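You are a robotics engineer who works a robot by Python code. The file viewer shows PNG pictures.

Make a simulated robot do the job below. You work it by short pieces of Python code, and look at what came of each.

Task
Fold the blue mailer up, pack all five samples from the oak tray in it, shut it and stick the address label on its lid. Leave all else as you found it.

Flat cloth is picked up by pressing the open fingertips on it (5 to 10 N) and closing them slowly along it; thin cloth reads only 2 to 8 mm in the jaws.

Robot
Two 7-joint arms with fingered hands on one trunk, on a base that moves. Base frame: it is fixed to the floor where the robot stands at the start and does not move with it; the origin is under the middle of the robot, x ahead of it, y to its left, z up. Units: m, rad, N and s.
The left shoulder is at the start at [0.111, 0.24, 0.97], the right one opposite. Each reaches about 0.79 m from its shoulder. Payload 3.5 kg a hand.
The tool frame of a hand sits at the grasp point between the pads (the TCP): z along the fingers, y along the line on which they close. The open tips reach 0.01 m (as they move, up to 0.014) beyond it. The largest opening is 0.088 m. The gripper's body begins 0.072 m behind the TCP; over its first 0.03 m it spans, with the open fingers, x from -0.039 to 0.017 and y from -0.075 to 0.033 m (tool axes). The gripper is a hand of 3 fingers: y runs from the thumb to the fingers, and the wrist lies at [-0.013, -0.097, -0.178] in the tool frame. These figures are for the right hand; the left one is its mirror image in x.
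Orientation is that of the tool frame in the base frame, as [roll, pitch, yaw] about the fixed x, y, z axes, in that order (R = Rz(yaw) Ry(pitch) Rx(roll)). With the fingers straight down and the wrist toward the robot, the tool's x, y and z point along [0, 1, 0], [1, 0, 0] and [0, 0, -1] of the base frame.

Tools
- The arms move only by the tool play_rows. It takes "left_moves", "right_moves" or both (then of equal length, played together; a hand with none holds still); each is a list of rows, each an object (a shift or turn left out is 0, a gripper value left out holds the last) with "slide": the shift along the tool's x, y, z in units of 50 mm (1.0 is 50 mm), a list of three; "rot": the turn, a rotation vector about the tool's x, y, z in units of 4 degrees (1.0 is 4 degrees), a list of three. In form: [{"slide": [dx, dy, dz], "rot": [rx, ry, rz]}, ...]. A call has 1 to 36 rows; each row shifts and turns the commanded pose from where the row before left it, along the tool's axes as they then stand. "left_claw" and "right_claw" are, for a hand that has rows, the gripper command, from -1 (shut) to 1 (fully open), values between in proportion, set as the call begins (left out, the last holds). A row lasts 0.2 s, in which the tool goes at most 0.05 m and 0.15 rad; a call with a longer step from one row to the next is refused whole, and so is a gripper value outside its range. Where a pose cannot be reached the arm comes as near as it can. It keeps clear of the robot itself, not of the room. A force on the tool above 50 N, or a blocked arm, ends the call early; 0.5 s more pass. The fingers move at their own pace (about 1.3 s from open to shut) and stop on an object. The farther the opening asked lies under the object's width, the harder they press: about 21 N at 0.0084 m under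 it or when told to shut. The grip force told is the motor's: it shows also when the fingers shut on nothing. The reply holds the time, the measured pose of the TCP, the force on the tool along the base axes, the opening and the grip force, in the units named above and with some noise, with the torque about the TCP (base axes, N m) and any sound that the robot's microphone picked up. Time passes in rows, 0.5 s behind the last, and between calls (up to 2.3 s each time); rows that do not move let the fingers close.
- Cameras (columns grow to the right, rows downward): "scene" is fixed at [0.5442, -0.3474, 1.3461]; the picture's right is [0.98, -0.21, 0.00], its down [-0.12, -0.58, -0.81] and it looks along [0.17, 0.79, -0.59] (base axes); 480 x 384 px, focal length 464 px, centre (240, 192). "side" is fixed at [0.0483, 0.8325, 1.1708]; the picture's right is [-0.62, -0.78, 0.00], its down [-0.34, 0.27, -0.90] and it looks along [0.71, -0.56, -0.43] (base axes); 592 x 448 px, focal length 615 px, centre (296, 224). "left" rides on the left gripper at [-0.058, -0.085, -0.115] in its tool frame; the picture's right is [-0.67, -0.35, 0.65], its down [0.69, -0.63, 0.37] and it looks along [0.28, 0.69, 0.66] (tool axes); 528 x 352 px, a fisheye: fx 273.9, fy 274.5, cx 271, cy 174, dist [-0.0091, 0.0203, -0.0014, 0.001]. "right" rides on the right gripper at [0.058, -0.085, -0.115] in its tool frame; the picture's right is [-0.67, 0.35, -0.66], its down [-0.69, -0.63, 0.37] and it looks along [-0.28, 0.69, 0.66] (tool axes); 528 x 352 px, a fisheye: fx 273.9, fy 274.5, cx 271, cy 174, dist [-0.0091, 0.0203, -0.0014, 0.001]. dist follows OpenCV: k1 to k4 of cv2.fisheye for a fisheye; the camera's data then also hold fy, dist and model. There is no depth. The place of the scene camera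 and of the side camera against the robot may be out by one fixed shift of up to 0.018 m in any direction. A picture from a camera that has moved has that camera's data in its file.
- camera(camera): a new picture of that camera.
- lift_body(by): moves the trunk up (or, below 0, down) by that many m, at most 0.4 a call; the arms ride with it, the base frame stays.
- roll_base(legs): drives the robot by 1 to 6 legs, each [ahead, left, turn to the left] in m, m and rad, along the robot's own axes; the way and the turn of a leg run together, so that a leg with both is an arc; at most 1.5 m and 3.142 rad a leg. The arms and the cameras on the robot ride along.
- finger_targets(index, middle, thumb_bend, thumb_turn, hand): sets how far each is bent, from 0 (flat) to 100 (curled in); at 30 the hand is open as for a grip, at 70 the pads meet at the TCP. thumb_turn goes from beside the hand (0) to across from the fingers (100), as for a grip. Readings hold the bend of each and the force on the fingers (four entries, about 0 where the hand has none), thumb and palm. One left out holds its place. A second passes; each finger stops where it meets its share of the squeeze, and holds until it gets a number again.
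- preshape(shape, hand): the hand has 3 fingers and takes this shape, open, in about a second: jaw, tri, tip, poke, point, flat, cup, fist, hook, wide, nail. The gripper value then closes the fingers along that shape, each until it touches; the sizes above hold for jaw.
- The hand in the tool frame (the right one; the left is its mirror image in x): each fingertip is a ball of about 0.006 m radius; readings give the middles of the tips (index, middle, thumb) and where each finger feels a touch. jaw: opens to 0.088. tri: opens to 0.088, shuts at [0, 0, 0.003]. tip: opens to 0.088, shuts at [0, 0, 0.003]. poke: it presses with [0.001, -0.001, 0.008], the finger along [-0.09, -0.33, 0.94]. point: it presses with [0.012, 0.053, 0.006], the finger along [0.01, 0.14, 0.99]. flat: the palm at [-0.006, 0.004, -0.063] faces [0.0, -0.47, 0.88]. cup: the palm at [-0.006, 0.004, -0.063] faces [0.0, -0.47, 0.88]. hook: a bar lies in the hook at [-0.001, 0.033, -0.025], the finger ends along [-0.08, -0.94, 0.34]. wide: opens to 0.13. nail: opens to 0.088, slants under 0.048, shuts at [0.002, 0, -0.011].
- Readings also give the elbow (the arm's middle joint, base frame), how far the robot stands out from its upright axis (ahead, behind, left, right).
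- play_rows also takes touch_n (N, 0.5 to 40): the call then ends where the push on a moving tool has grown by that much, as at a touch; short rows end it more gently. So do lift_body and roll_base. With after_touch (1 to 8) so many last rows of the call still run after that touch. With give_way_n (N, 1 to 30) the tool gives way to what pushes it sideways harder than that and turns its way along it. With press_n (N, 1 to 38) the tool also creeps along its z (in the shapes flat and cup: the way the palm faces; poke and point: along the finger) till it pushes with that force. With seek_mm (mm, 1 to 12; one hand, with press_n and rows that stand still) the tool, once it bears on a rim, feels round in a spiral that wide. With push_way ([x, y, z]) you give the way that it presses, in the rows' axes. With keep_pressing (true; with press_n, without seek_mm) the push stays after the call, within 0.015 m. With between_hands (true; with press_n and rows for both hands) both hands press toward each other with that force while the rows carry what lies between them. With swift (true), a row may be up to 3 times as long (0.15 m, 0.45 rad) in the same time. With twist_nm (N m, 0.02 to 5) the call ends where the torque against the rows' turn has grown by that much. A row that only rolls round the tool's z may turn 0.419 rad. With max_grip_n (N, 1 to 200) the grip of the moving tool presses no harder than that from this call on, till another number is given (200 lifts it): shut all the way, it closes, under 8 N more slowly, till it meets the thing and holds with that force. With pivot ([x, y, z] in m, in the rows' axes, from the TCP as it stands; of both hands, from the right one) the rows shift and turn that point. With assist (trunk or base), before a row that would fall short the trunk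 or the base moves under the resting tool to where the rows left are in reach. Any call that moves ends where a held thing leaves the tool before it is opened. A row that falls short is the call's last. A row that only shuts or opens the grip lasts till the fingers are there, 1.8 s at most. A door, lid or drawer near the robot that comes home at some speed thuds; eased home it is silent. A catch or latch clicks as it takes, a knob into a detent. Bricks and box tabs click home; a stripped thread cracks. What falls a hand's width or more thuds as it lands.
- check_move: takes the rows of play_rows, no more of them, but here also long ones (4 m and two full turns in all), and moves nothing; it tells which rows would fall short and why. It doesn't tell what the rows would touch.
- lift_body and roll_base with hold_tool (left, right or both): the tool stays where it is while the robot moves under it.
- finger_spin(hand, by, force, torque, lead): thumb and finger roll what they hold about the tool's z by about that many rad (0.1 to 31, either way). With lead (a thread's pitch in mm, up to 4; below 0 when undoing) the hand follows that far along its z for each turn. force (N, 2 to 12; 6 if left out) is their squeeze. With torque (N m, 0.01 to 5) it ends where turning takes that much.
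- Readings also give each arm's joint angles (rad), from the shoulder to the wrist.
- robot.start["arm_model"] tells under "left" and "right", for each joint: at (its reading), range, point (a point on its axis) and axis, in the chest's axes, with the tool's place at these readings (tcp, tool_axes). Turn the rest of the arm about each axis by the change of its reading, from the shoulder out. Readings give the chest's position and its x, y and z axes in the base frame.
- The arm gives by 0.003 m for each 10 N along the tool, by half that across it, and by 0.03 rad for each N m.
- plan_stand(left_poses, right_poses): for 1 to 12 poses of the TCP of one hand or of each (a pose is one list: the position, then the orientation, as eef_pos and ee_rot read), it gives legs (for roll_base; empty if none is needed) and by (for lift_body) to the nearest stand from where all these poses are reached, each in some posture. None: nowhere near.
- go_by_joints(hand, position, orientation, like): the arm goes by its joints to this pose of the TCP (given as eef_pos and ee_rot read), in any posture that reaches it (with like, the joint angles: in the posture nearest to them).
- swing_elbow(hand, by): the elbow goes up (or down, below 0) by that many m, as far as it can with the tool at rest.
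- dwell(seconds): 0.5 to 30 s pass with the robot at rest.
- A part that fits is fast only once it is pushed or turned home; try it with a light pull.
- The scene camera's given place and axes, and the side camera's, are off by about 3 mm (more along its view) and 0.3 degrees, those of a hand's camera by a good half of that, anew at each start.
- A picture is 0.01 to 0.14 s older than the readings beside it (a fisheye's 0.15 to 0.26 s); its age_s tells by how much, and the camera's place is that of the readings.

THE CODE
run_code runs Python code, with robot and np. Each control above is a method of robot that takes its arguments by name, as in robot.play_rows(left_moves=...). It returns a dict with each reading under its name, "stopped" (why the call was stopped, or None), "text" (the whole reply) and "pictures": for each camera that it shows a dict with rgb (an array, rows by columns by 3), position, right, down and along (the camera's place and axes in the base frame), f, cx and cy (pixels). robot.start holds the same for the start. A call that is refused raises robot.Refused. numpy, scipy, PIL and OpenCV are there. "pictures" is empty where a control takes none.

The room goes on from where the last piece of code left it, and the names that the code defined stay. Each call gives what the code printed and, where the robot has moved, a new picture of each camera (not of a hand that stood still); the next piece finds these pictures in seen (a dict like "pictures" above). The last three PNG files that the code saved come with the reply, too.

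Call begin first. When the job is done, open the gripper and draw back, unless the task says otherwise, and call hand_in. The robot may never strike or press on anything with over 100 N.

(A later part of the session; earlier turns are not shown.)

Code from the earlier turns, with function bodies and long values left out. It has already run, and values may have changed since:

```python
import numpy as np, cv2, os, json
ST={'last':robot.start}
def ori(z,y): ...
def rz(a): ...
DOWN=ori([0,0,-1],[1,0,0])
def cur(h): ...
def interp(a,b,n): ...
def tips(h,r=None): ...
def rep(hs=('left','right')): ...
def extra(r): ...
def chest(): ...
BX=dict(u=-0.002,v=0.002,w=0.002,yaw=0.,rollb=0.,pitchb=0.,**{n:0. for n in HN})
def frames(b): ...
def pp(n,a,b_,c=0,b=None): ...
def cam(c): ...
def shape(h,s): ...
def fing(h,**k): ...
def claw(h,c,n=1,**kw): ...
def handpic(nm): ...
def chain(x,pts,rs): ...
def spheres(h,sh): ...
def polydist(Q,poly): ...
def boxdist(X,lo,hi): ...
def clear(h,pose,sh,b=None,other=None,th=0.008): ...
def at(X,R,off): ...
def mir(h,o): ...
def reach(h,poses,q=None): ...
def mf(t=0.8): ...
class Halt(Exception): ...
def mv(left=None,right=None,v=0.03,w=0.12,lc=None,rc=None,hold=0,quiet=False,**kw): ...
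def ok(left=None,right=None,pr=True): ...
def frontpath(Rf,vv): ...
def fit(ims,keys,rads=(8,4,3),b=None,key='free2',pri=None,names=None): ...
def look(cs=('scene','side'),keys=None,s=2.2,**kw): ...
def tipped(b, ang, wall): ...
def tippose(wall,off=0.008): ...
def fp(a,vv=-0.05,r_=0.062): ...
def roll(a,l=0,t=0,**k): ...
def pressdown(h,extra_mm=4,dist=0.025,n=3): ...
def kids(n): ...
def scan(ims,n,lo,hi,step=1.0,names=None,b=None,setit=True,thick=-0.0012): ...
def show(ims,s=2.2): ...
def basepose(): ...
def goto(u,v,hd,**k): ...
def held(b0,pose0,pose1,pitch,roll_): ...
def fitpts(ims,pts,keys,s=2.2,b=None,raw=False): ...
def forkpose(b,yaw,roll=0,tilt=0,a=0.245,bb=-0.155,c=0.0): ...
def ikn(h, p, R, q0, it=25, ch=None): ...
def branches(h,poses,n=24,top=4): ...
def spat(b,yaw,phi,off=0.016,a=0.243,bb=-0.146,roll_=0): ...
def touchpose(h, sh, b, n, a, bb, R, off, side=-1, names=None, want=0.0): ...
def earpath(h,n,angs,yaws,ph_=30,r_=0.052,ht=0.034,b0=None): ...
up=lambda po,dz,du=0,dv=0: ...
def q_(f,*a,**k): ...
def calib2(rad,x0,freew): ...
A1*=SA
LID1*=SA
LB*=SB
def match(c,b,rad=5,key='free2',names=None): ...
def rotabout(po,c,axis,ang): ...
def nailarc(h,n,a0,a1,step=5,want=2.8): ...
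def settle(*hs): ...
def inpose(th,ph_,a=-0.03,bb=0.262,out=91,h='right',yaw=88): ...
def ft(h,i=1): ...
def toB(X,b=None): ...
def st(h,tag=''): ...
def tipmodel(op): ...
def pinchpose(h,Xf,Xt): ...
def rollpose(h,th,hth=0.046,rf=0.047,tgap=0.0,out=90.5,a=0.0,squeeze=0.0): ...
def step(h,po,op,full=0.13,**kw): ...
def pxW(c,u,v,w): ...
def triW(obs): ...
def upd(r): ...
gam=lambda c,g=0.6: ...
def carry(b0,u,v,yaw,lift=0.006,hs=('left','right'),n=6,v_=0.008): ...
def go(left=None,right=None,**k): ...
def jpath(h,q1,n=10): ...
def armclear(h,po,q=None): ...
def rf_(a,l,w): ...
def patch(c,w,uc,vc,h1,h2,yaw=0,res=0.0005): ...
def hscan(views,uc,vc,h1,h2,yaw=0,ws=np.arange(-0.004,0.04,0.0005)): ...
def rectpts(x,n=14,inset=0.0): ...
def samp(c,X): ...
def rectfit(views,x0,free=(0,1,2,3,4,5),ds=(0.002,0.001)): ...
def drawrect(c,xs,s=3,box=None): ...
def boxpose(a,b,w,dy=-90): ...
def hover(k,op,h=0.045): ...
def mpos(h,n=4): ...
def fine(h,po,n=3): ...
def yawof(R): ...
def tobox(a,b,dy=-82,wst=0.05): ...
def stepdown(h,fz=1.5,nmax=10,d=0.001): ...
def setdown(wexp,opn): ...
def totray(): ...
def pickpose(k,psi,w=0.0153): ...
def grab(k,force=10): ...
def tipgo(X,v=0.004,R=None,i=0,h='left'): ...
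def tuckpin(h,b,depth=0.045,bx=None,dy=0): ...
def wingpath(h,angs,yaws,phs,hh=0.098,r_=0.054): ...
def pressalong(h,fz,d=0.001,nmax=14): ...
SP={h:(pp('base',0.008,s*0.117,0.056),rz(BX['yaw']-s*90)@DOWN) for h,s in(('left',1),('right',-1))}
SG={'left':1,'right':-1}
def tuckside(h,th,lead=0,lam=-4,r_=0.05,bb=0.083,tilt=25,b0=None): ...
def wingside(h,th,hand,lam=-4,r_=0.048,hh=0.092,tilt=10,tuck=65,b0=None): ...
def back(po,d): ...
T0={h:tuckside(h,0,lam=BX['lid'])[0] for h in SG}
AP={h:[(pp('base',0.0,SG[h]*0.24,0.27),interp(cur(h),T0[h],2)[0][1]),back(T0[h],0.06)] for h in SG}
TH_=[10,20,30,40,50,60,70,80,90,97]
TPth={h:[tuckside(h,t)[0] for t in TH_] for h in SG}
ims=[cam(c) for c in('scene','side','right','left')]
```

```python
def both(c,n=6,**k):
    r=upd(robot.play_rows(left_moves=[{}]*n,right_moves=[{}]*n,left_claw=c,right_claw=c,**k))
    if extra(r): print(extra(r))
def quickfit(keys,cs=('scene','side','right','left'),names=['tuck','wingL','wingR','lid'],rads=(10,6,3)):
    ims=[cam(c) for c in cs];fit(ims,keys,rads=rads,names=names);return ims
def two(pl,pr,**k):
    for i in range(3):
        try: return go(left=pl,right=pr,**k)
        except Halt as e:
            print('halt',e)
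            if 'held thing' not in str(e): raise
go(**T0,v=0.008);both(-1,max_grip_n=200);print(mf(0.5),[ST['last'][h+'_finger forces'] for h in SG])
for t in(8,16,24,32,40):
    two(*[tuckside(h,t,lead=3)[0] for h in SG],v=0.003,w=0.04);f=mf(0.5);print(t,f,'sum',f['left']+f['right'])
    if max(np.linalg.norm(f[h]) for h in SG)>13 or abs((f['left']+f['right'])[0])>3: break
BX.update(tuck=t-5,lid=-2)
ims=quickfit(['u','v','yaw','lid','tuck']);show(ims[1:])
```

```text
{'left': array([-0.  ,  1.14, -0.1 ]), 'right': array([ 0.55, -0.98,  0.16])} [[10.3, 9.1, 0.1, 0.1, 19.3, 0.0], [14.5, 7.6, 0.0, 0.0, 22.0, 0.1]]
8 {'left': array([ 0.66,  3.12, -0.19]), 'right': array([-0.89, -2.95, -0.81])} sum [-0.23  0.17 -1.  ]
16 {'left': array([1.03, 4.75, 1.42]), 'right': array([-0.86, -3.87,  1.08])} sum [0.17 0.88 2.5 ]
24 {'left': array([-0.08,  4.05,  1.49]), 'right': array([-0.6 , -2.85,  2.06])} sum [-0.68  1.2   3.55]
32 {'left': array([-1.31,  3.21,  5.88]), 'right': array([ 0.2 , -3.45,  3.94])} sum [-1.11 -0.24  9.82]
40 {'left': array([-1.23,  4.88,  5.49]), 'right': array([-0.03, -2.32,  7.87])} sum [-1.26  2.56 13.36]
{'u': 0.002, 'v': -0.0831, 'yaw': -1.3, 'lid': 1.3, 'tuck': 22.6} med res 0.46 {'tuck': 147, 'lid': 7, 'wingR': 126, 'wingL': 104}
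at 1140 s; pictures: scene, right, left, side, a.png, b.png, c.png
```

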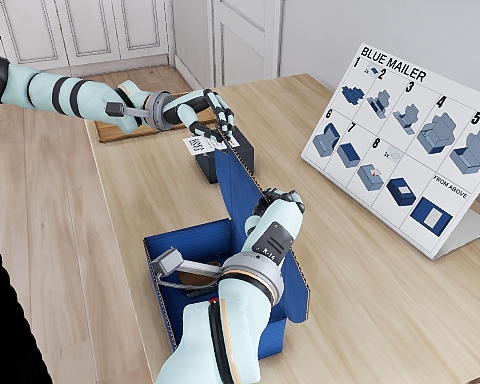

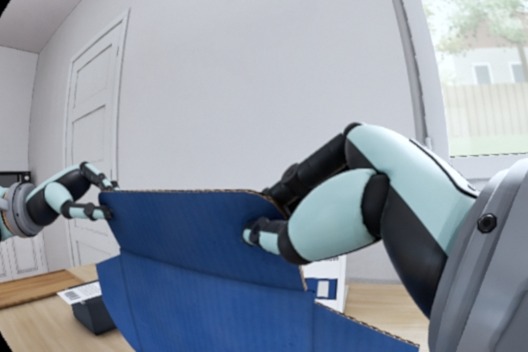

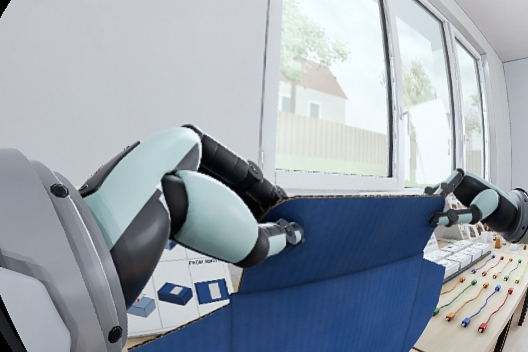

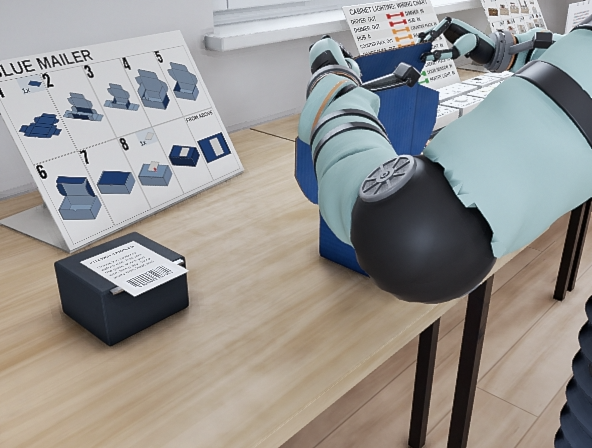

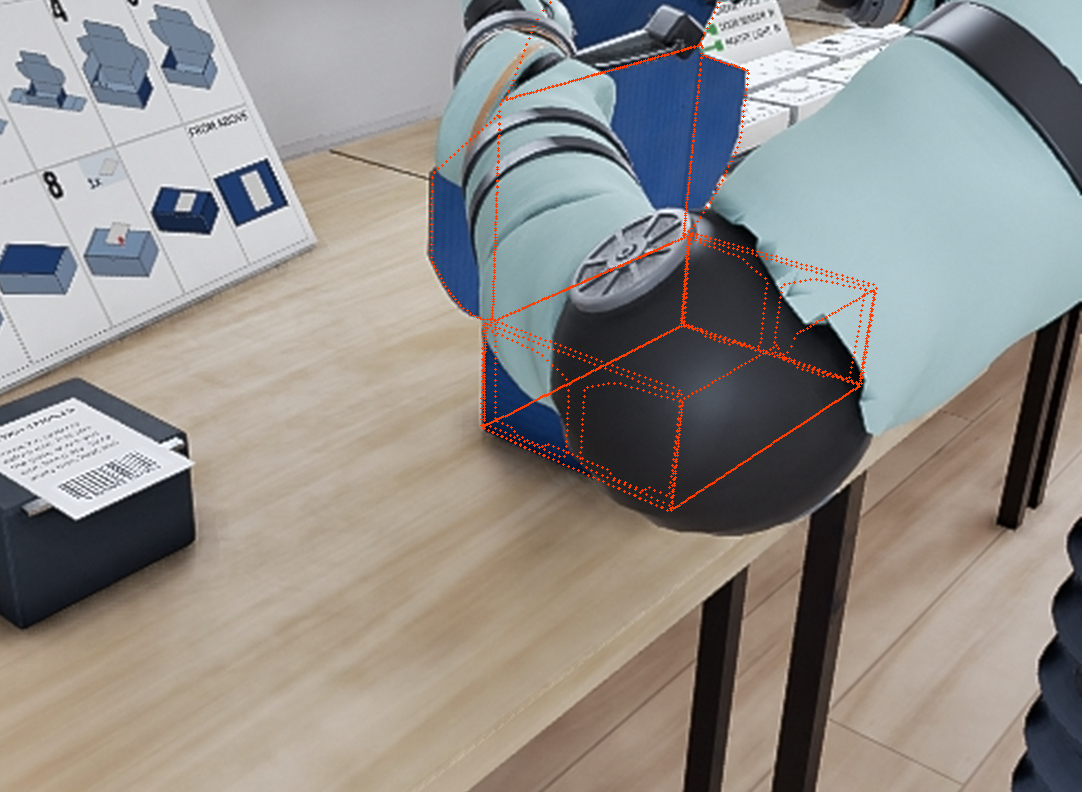

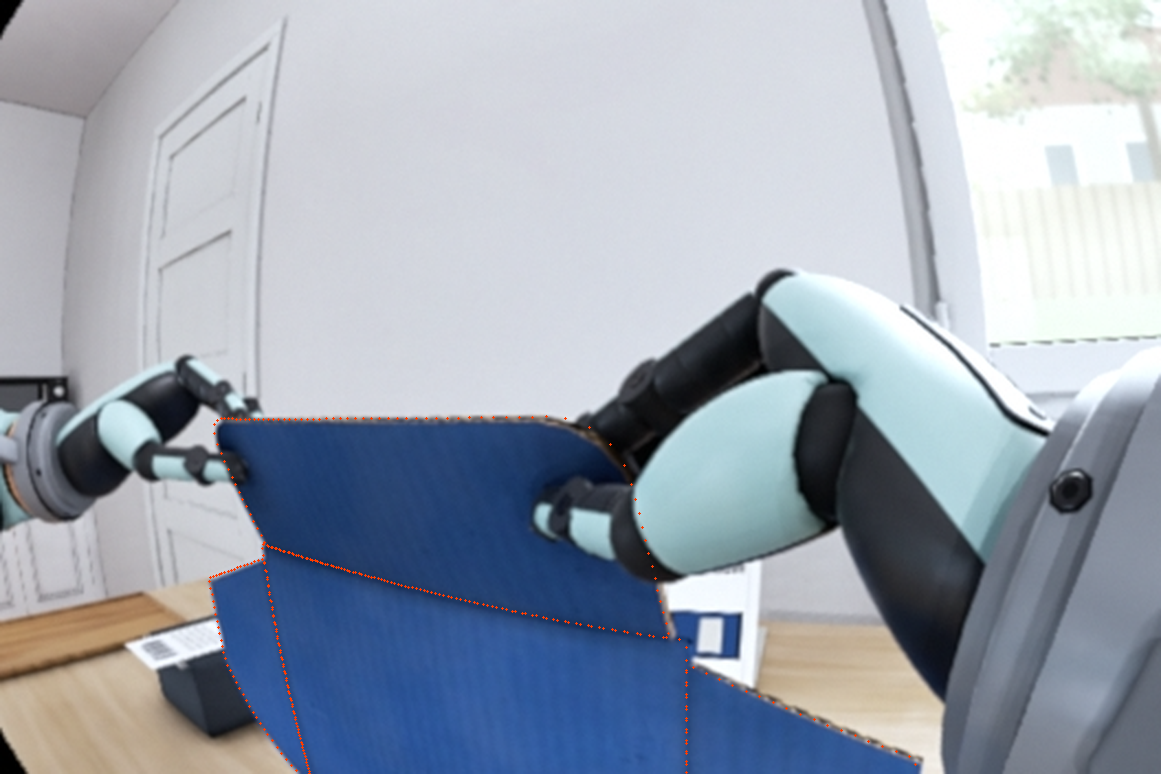

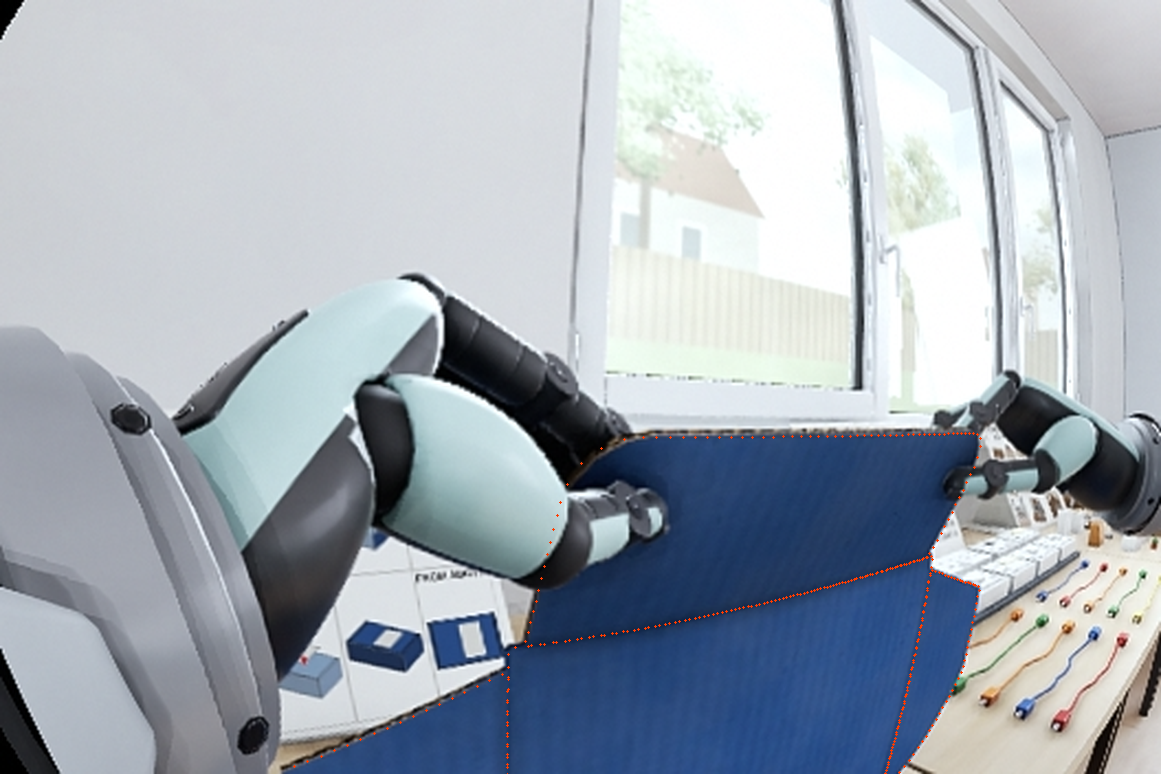

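```python
for t in(48,56,64,72):
    two(*[tuckside(h,t,lead=-3)[0] for h in SG],v=0.003,w=0.04);f=mf(0.5);print(t,f,'sum',f['left']+f['right'])
    if max(np.linalg.norm(f[h]) for h in SG)>13 or abs((f['left']+f['right'])[0])>3: break
BX.update(tuck=t-10,lid=-2)
ims=quickfit(['u','v','yaw','lid','tuck'],rads=(16,10,6,3));show([ims[0],ims[2],ims[3]])
for h in SG:
    R,t_=frames(BX)['tuck'];print(h,np.round(((tips(h)-t_)@R-[LID1,0,0])*1000).tolist())
```

```text
48 {'left': array([-3.87,  4.4 ,  5.96]), 'right': array([ 2.55, -2.99,  5.92])} sum [-1.32  1.41 11.88]
56 {'left': array([-3.73,  3.15,  4.2 ]), 'right': array([ 2.36, -2.94,  3.97])} sum [-1.37  0.21  8.17]
64 {'left': array([-1.29,  2.52,  4.09]), 'right': array([ 1.08, -1.56,  2.69])} sum [-0.21  0.96  6.78]
72 {'left': array([-0.96,  2.2 ,  2.49]), 'right': array([ 0.16, -1.88,  3.43])} sum [-0.8   0.32  5.92]
{'u': 0.0053, 'v': -0.0827, 'yaw': -3.0, 'lid': -0.9, 'tuck': 68.3} med res 0.73 {'tuck': 142, 'lid': 9, 'wingR': 126, 'wingL': 88}
left [[59.0, 82.0, -3.0], [44.0, 89.0, -3.0], [51.0, 86.0, 7.0]]
right [[53.0, -80.0, -4.0], [41.0, -87.0, -5.0], [50.0, -84.0, 4.0]]
at 1147 s; pictures: scene, right, left, side, a.png, b.png, c.png
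```

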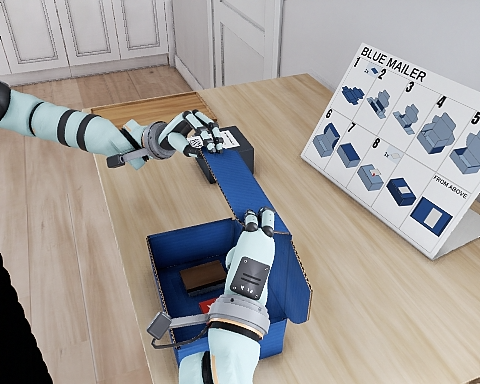

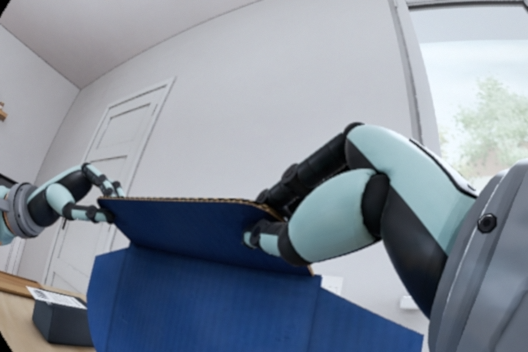

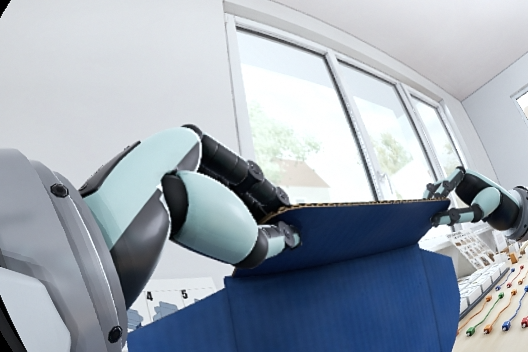

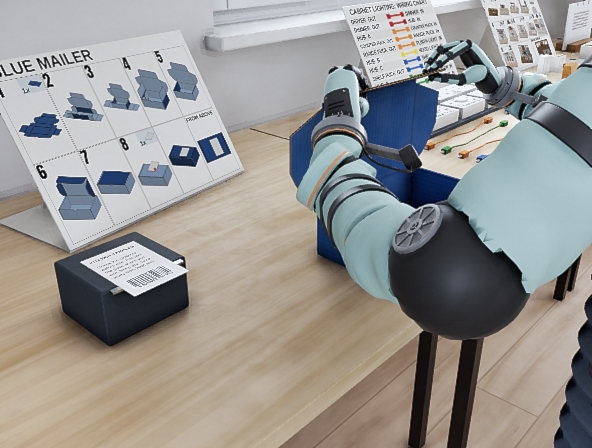

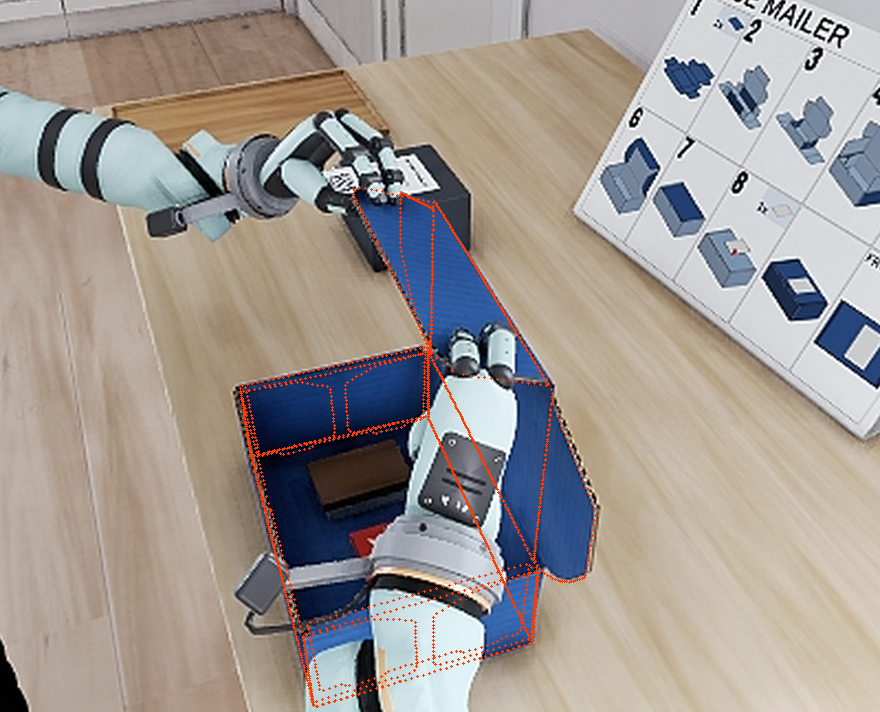

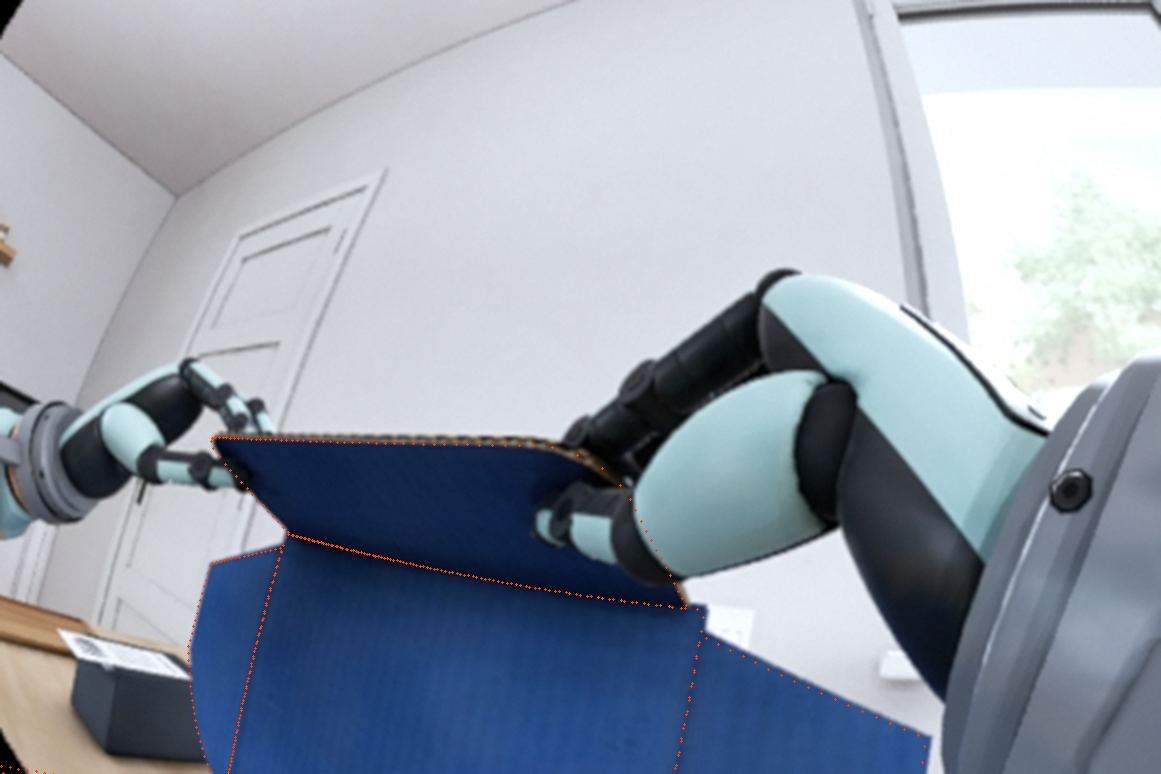

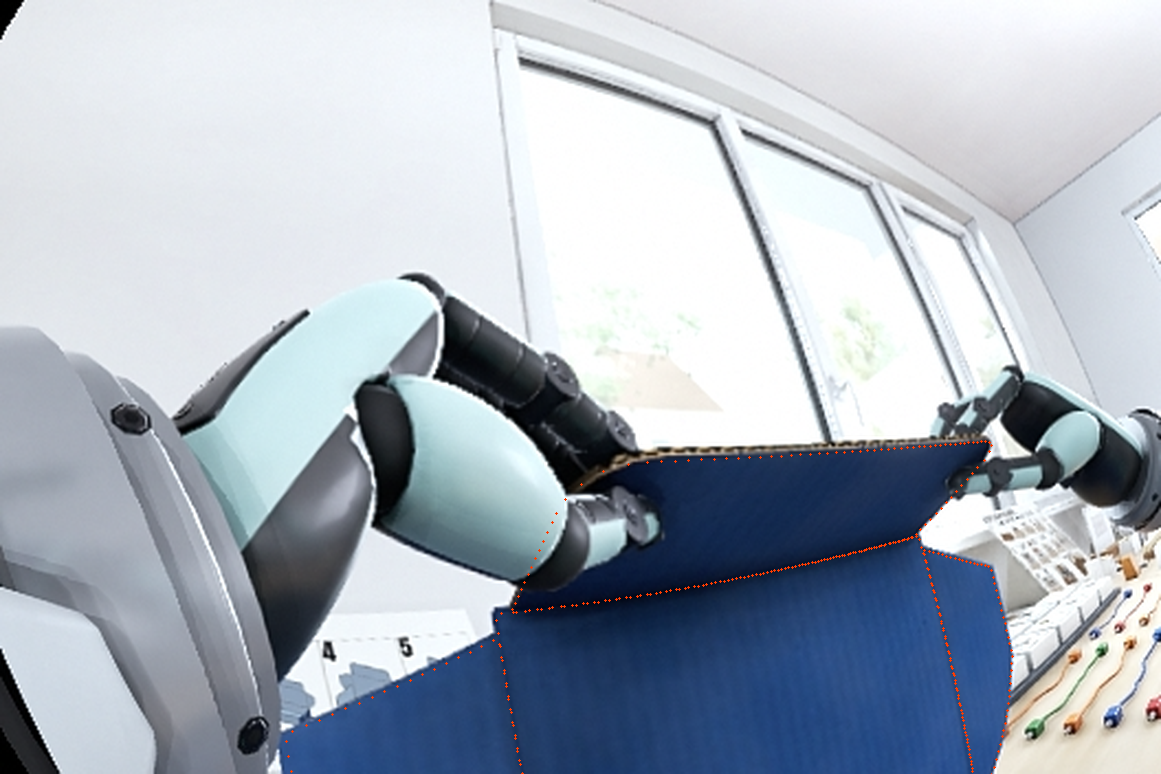

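```python
B2=dict(BX,u=0.004,yaw=-2.0)
for t in(82,92,102):
    two(*[tuckside(h,t,lead=-6,b0=B2,lam=-3)[0] for h in SG],v=0.003,w=0.04);f=mf(0.5);print(t,f,'sum',f['left']+f['right'])
BX.update(tuck=99,lid=-2)
ims=quickfit(['u','v','yaw','lid','tuck'],rads=(16,10,6,3));show([ims[0],ims[2],ims[3]])
for t in(92,82,72,64):
    two(*[tuckside(h,t,lead=-3,b0=B2,lam=-3)[0] for h in SG],v=0.003,w=0.04);f=mf(0.5);print(t,'sum',f['left']+f['right'])
    if (f['left']+f['right'])[2]<0.3: break
BX.update(tuck=t)
```

```text
82 {'left': array([-0.73,  2.06,  2.56]), 'right': array([ 0.34, -1.59,  2.72])} sum [-0.39  0.47  5.28]
92 {'left': array([-1.38,  2.52,  0.94]), 'right': array([ 0.66, -1.78,  4.98])} sum [-0.72  0.74  5.92]
102 {'left': array([-0.47,  1.34,  1.4 ]), 'right': array([-0.29, -1.08,  5.56])} sum [-0.76  0.26  6.96]
{'u': 0.0079, 'v': -0.0826, 'yaw': -4.0, 'lid': 0.5, 'tuck': 101.0} med res 0.43 {'tuck': 117, 'lid': 12, 'wingR': 116, 'wingL': 90}
92 sum [-0.2   0.52  4.4 ]
82 sum [-0.12 -0.68  4.85]
72 sum [ 0.57 -0.4   2.77]
64 sum [ 0.84 -1.07  2.29]
at 1160 s; pictures: scene, right, left, side, a.png, b.png, c.png
```

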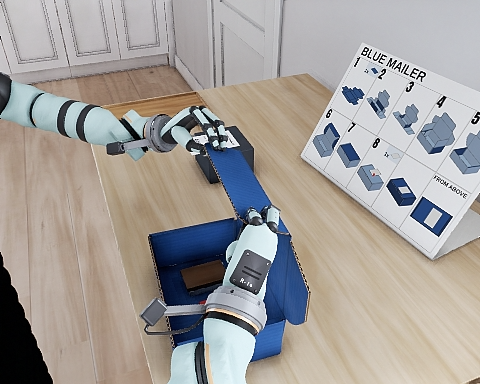

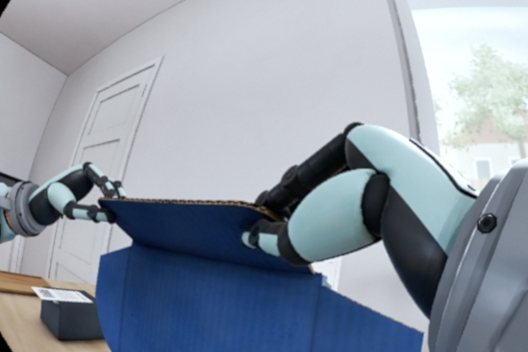

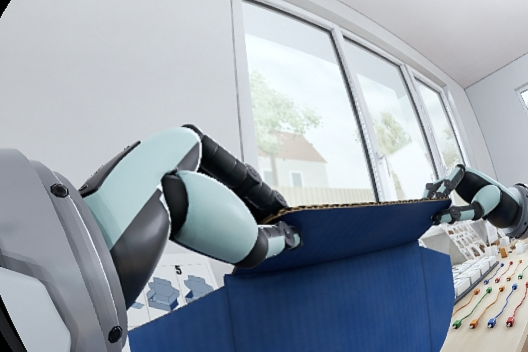

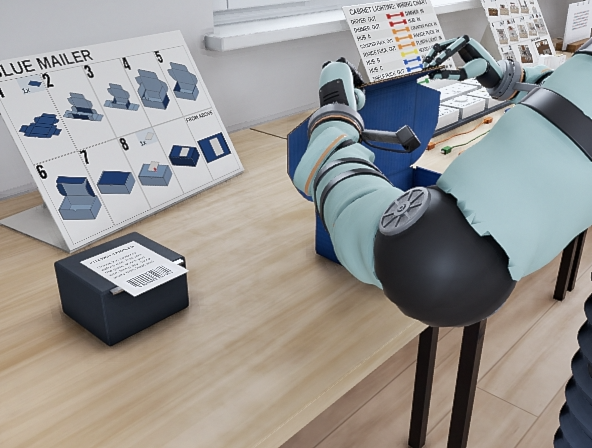

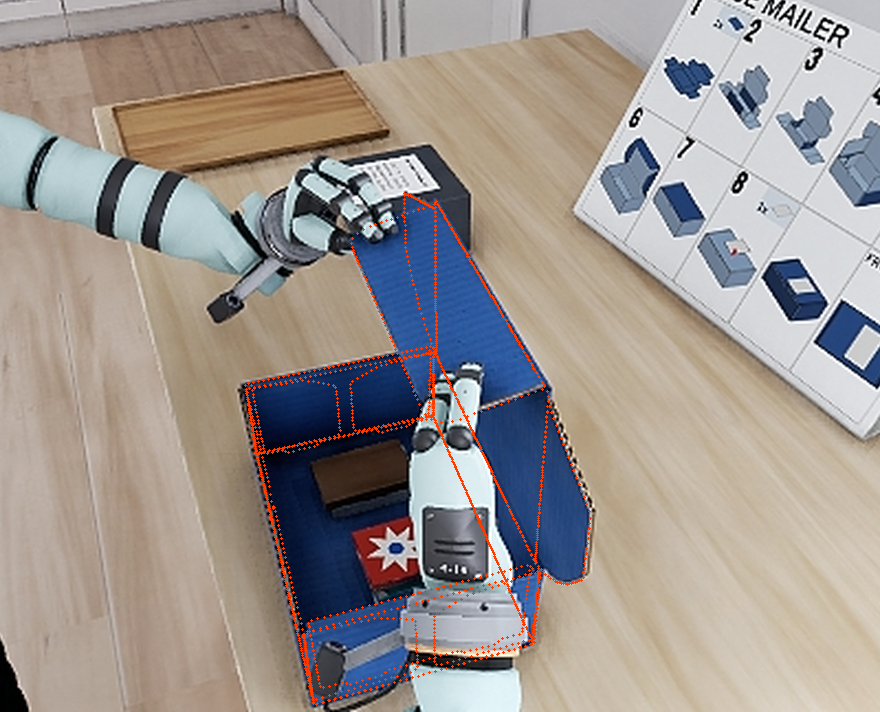

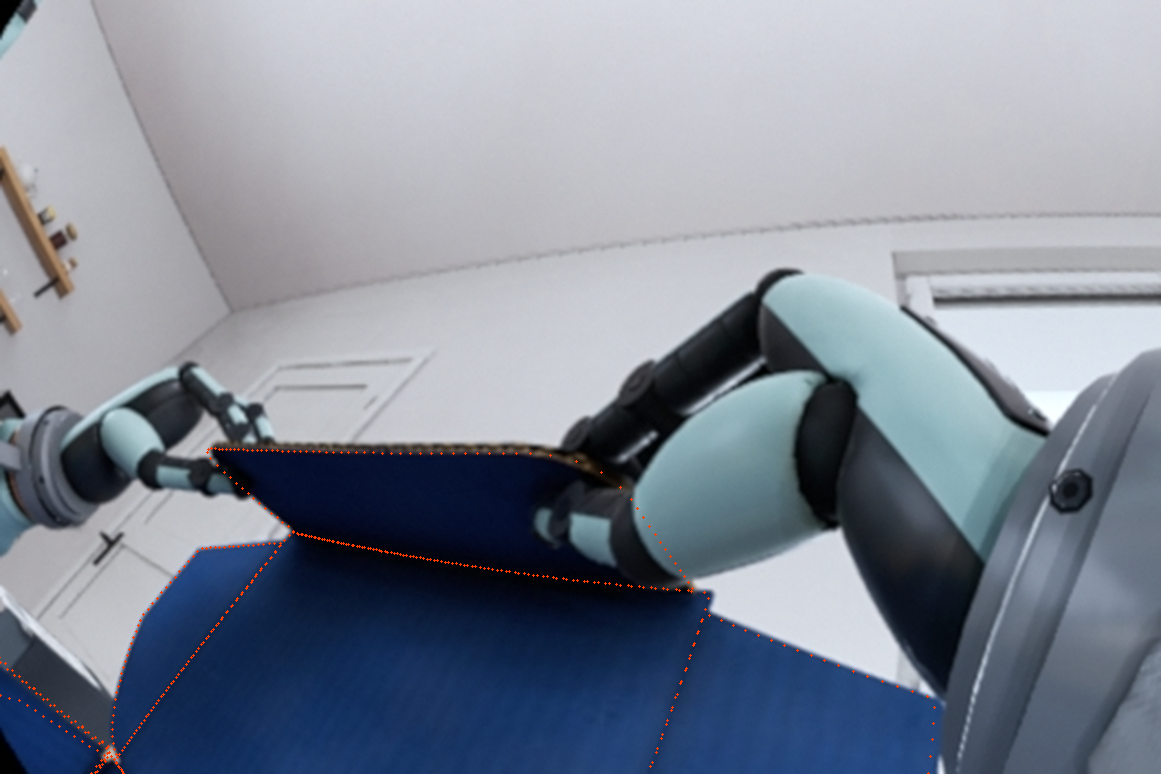

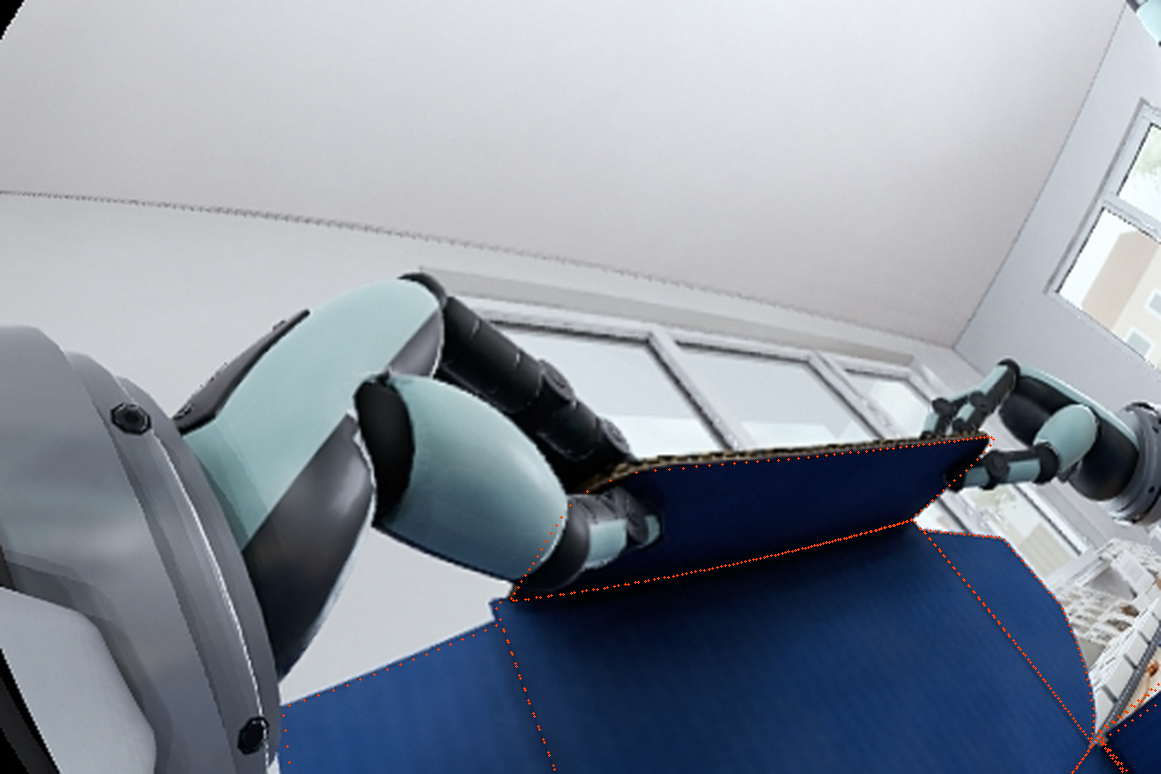

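```python
both(-0.5,4);print(mf(0.5));both(-0.1,3);print(mf(0.5))
settle();go(**{h:back(cur(h),0.06) for h in SG},v=0.01)
BX.update(tuck=58,lid=-4)
ims=quickfit(['u','v','yaw','lid','tuck','wingL','wingR'],rads=(16,10,6,3));show([ims[0],ims[2],ims[3]])
```

```text
{'left': array([-0.09,  0.3 , -0.37]), 'right': array([-0.07,  0.27,  0.04])}
{'left': array([0.15, 0.1 , 0.15]), 'right': array([0.02, 0.04, 0.11])}
{'u': 0.0064, 'v': -0.0807, 'yaw': -4.6, 'lid': -4.8, 'tuck': 67.1, 'wingL': 5.6, 'wingR': 1.2} med res 0.63 {'tuck': 171, 'lid': 9, 'wingR': 146, 'wingL': 75}
at 1166 s; pictures: scene, right, left, side, a.png, b.png, c.png
```

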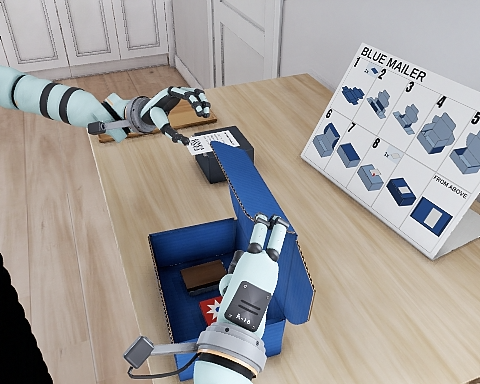

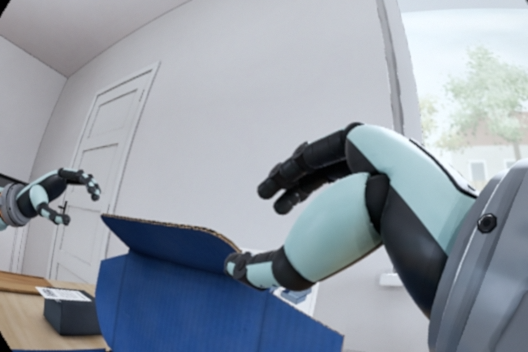

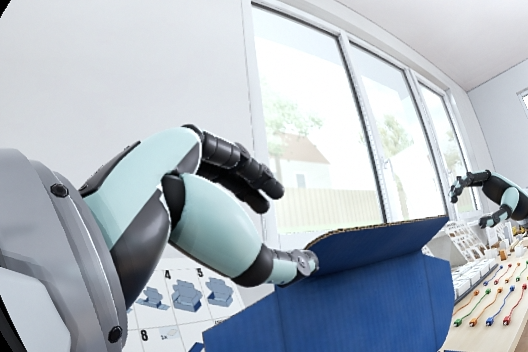

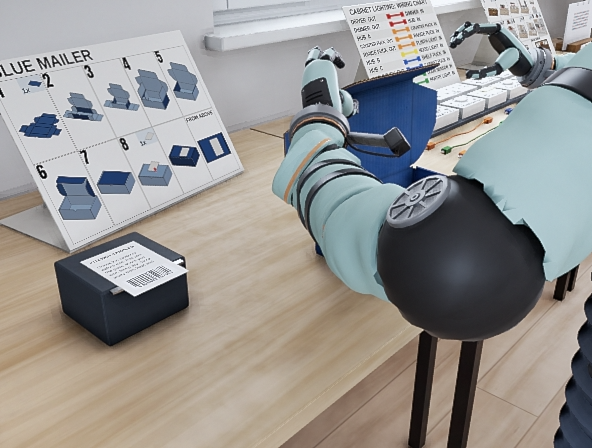

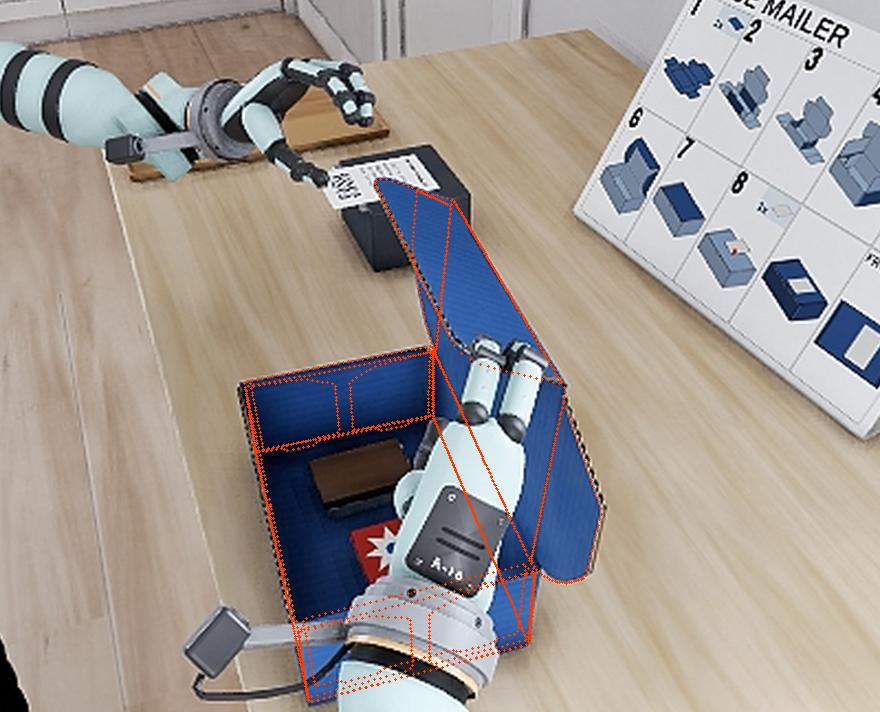

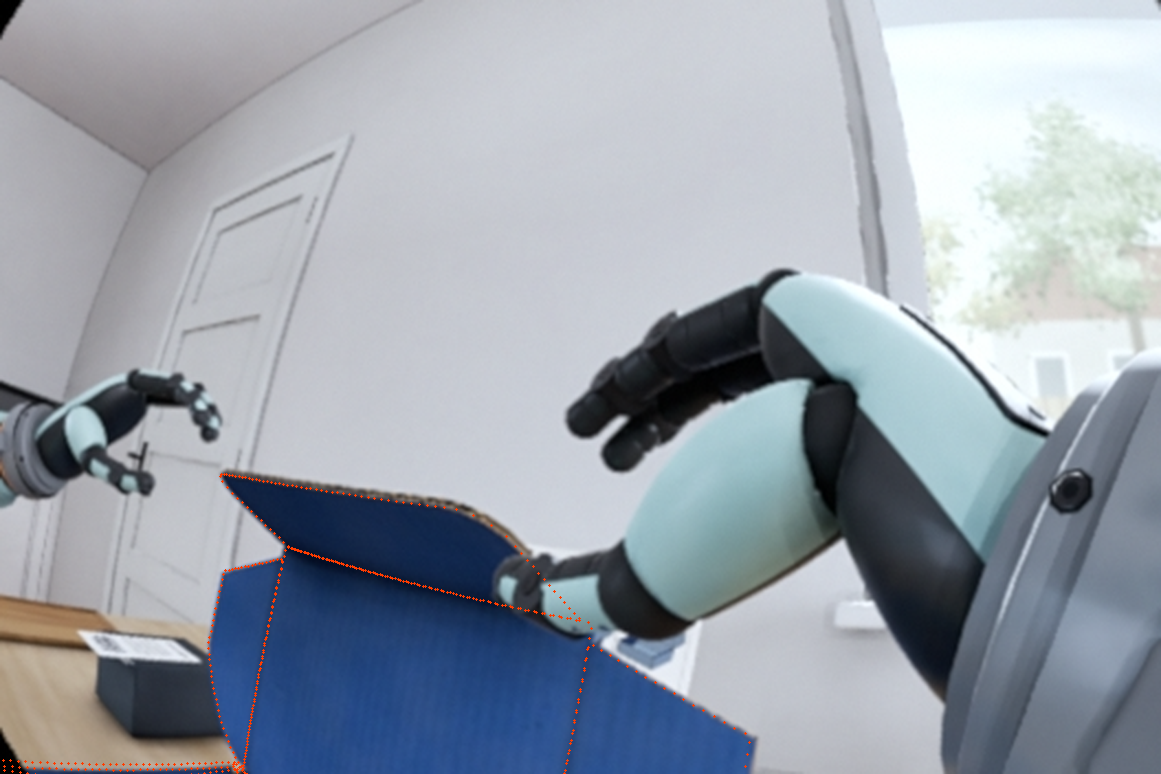

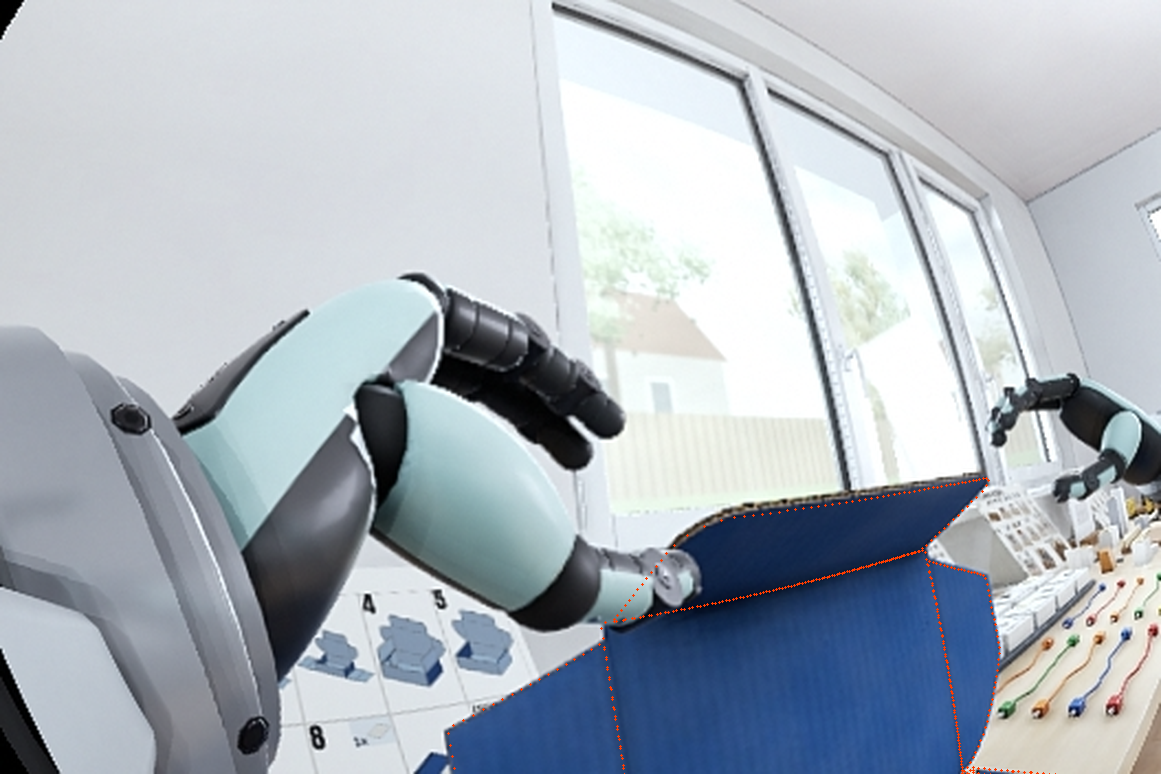

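```python
BX['yaw']=-4.3
for t,k,r_ in((80,62,.048),(90,66,.05),(98,70,.05),(98,74,.05)):
    for h in ['left']:
        po,b=wingside(h,t,k,r_=r_);print(t,k,clear(h,po,-1,b,th=0.02,other=(wingside('right',t,k,r_=r_)[0],-1)),np.round(toB((po[0]+po[1]@[.013,-.097,-.178])[None]),3))
W0={h:wingside(h,BX['wingL' if h=='left' else 'wingR'],3,lam=BX['lid'],r_=0.05)[0] for h in SG}
AP={h:[(pp('base',0.045,SG[h]*0.235,0.24),interp(cur(h),W0[h],2)[0][1]),back(W0[h],0.06)] for h in SG}
for h in SG:
    P=[cur(h)]+AP[h];print([clear(h,p,-0.1,th=0.015) for a,b in zip(P,P[1:]) for p in interp(a,b,4)])
WS=[(12,14),(20,22),(28,30),(36,36),(46,43),(56,50),(68,56),(80,63),(90,68),(98,72)]
print(ok(**{h:AP[h]+[W0[h]]+[wingside(h,t,k,r_=0.05)[0] for t,k in WS] for h in SG}))
```

```text
80 62 {'wingL': ('index', -1.0)} [[-0.165  0.12   0.206]]
90 66 {'wingL': ('thumb', -2.4)} [[-0.167  0.097  0.206]]
98 70 {'wingL': ('thumb', -3.5)} [[-0.165  0.076  0.206]]
98 74 {'wingL': ('thumb', -2.4), 'other': ('wrist', 'wrist', 23.7)} [[-0.163  0.062  0.206]]
[{}, {}, {}, {}, {}, {}, {}, {}]
[{}, {}, {}, {}, {}, {}, {}, {}]
True
at 1166 s; pictures: scene, side
```

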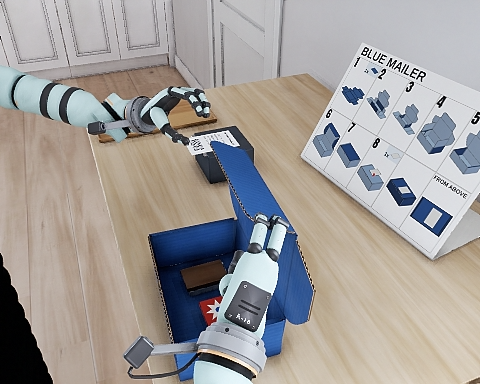

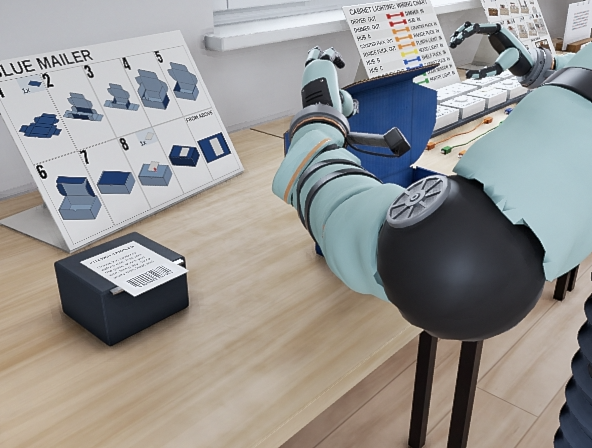

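```python
go(**AP,v=0.02,w=0.08);settle();go(**{h:back(W0[h],0.03) for h in SG},v=0.01);settle();go(**W0,v=0.008)
for h in SG:
    n='wingL' if h=='left' else 'wingR';R,t_=frames(BX)[n];print(h,np.round(((tips(h)-t_)@R-[A1,SG[h]*LB,0])*1000).tolist())
both(-1);print(mf(0.5),[ST['last'][h+'_finger forces'] for h in SG])
B2=dict(BX)
for t,k in WS[:5]:
    two(*[wingside(h,t,k,r_=0.05,lam=-4.5,b0=B2)[0] for h in SG],v=0.003,w=0.04);f=mf(0.5);print(t,f,'sum',f['left']+f['right'])
    if max(np.linalg.norm(f[h]) for h in SG)>13 or np.linalg.norm((f['left']+f['right'])[:2])>3: break
BX.update(wingL=t-10,wingR=t-10,lid=0)
ims=quickfit(['u','v','yaw','lid','wingL','wingR'],rads=(16,10,6,3));show([ims[0],ims[2],ims[3]])
```

```text
left [[99.0, 47.0, -28.0], [85.0, 50.0, -28.0], [95.0, 52.0, 25.0]]
right [[97.0, -49.0, -26.0], [83.0, -52.0, -25.0], [92.0, -49.0, 27.0]]
{'left': array([-0.56, -1.91, -0.25]), 'right': array([1.05, 1.1 , 2.28])} [[11.5, 7.0, 0.1, 0.1, 18.8, 0.0], [12.5, 8.3, 0.1, 0.1, 20.2, 0.1]]
12 {'left': array([0.01, 0.66, 1.22]), 'right': array([ 0.49, -1.01, -0.89])} sum [ 0.5  -0.35  0.33]
20 {'left': array([0.72, 3.29, 0.08]), 'right': array([-0.26, -3.45, -1.62])} sum [ 0.46 -0.16 -1.54]
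28 {'left': array([ 0.14,  3.78, -0.62]), 'right': array([-0.55, -3.78, -1.33])} sum [-0.41  0.   -1.95]
36 {'left': array([ 0.48,  3.98, -0.1 ]), 'right': array([-0.23, -5.12, -1.09])} sum [ 0.25 -1.14 -1.19]
46 {'left': array([0.41, 4.33, 2.18]), 'right': array([-1.07, -4.9 , -0.15])} sum [-0.66 -0.57  2.03]
{'u': -0.0068, 'v': -0.0755, 'yaw': -5.4, 'lid': -8.5, 'wingL': 42.7, 'wingR': 35.5} med res 0.78 {'tuck': 113, 'lid': 10, 'wingL': 91, 'wingR': 65}
at 1186 s; pictures: scene, right, left, side, a.png, b.png, c.png
```

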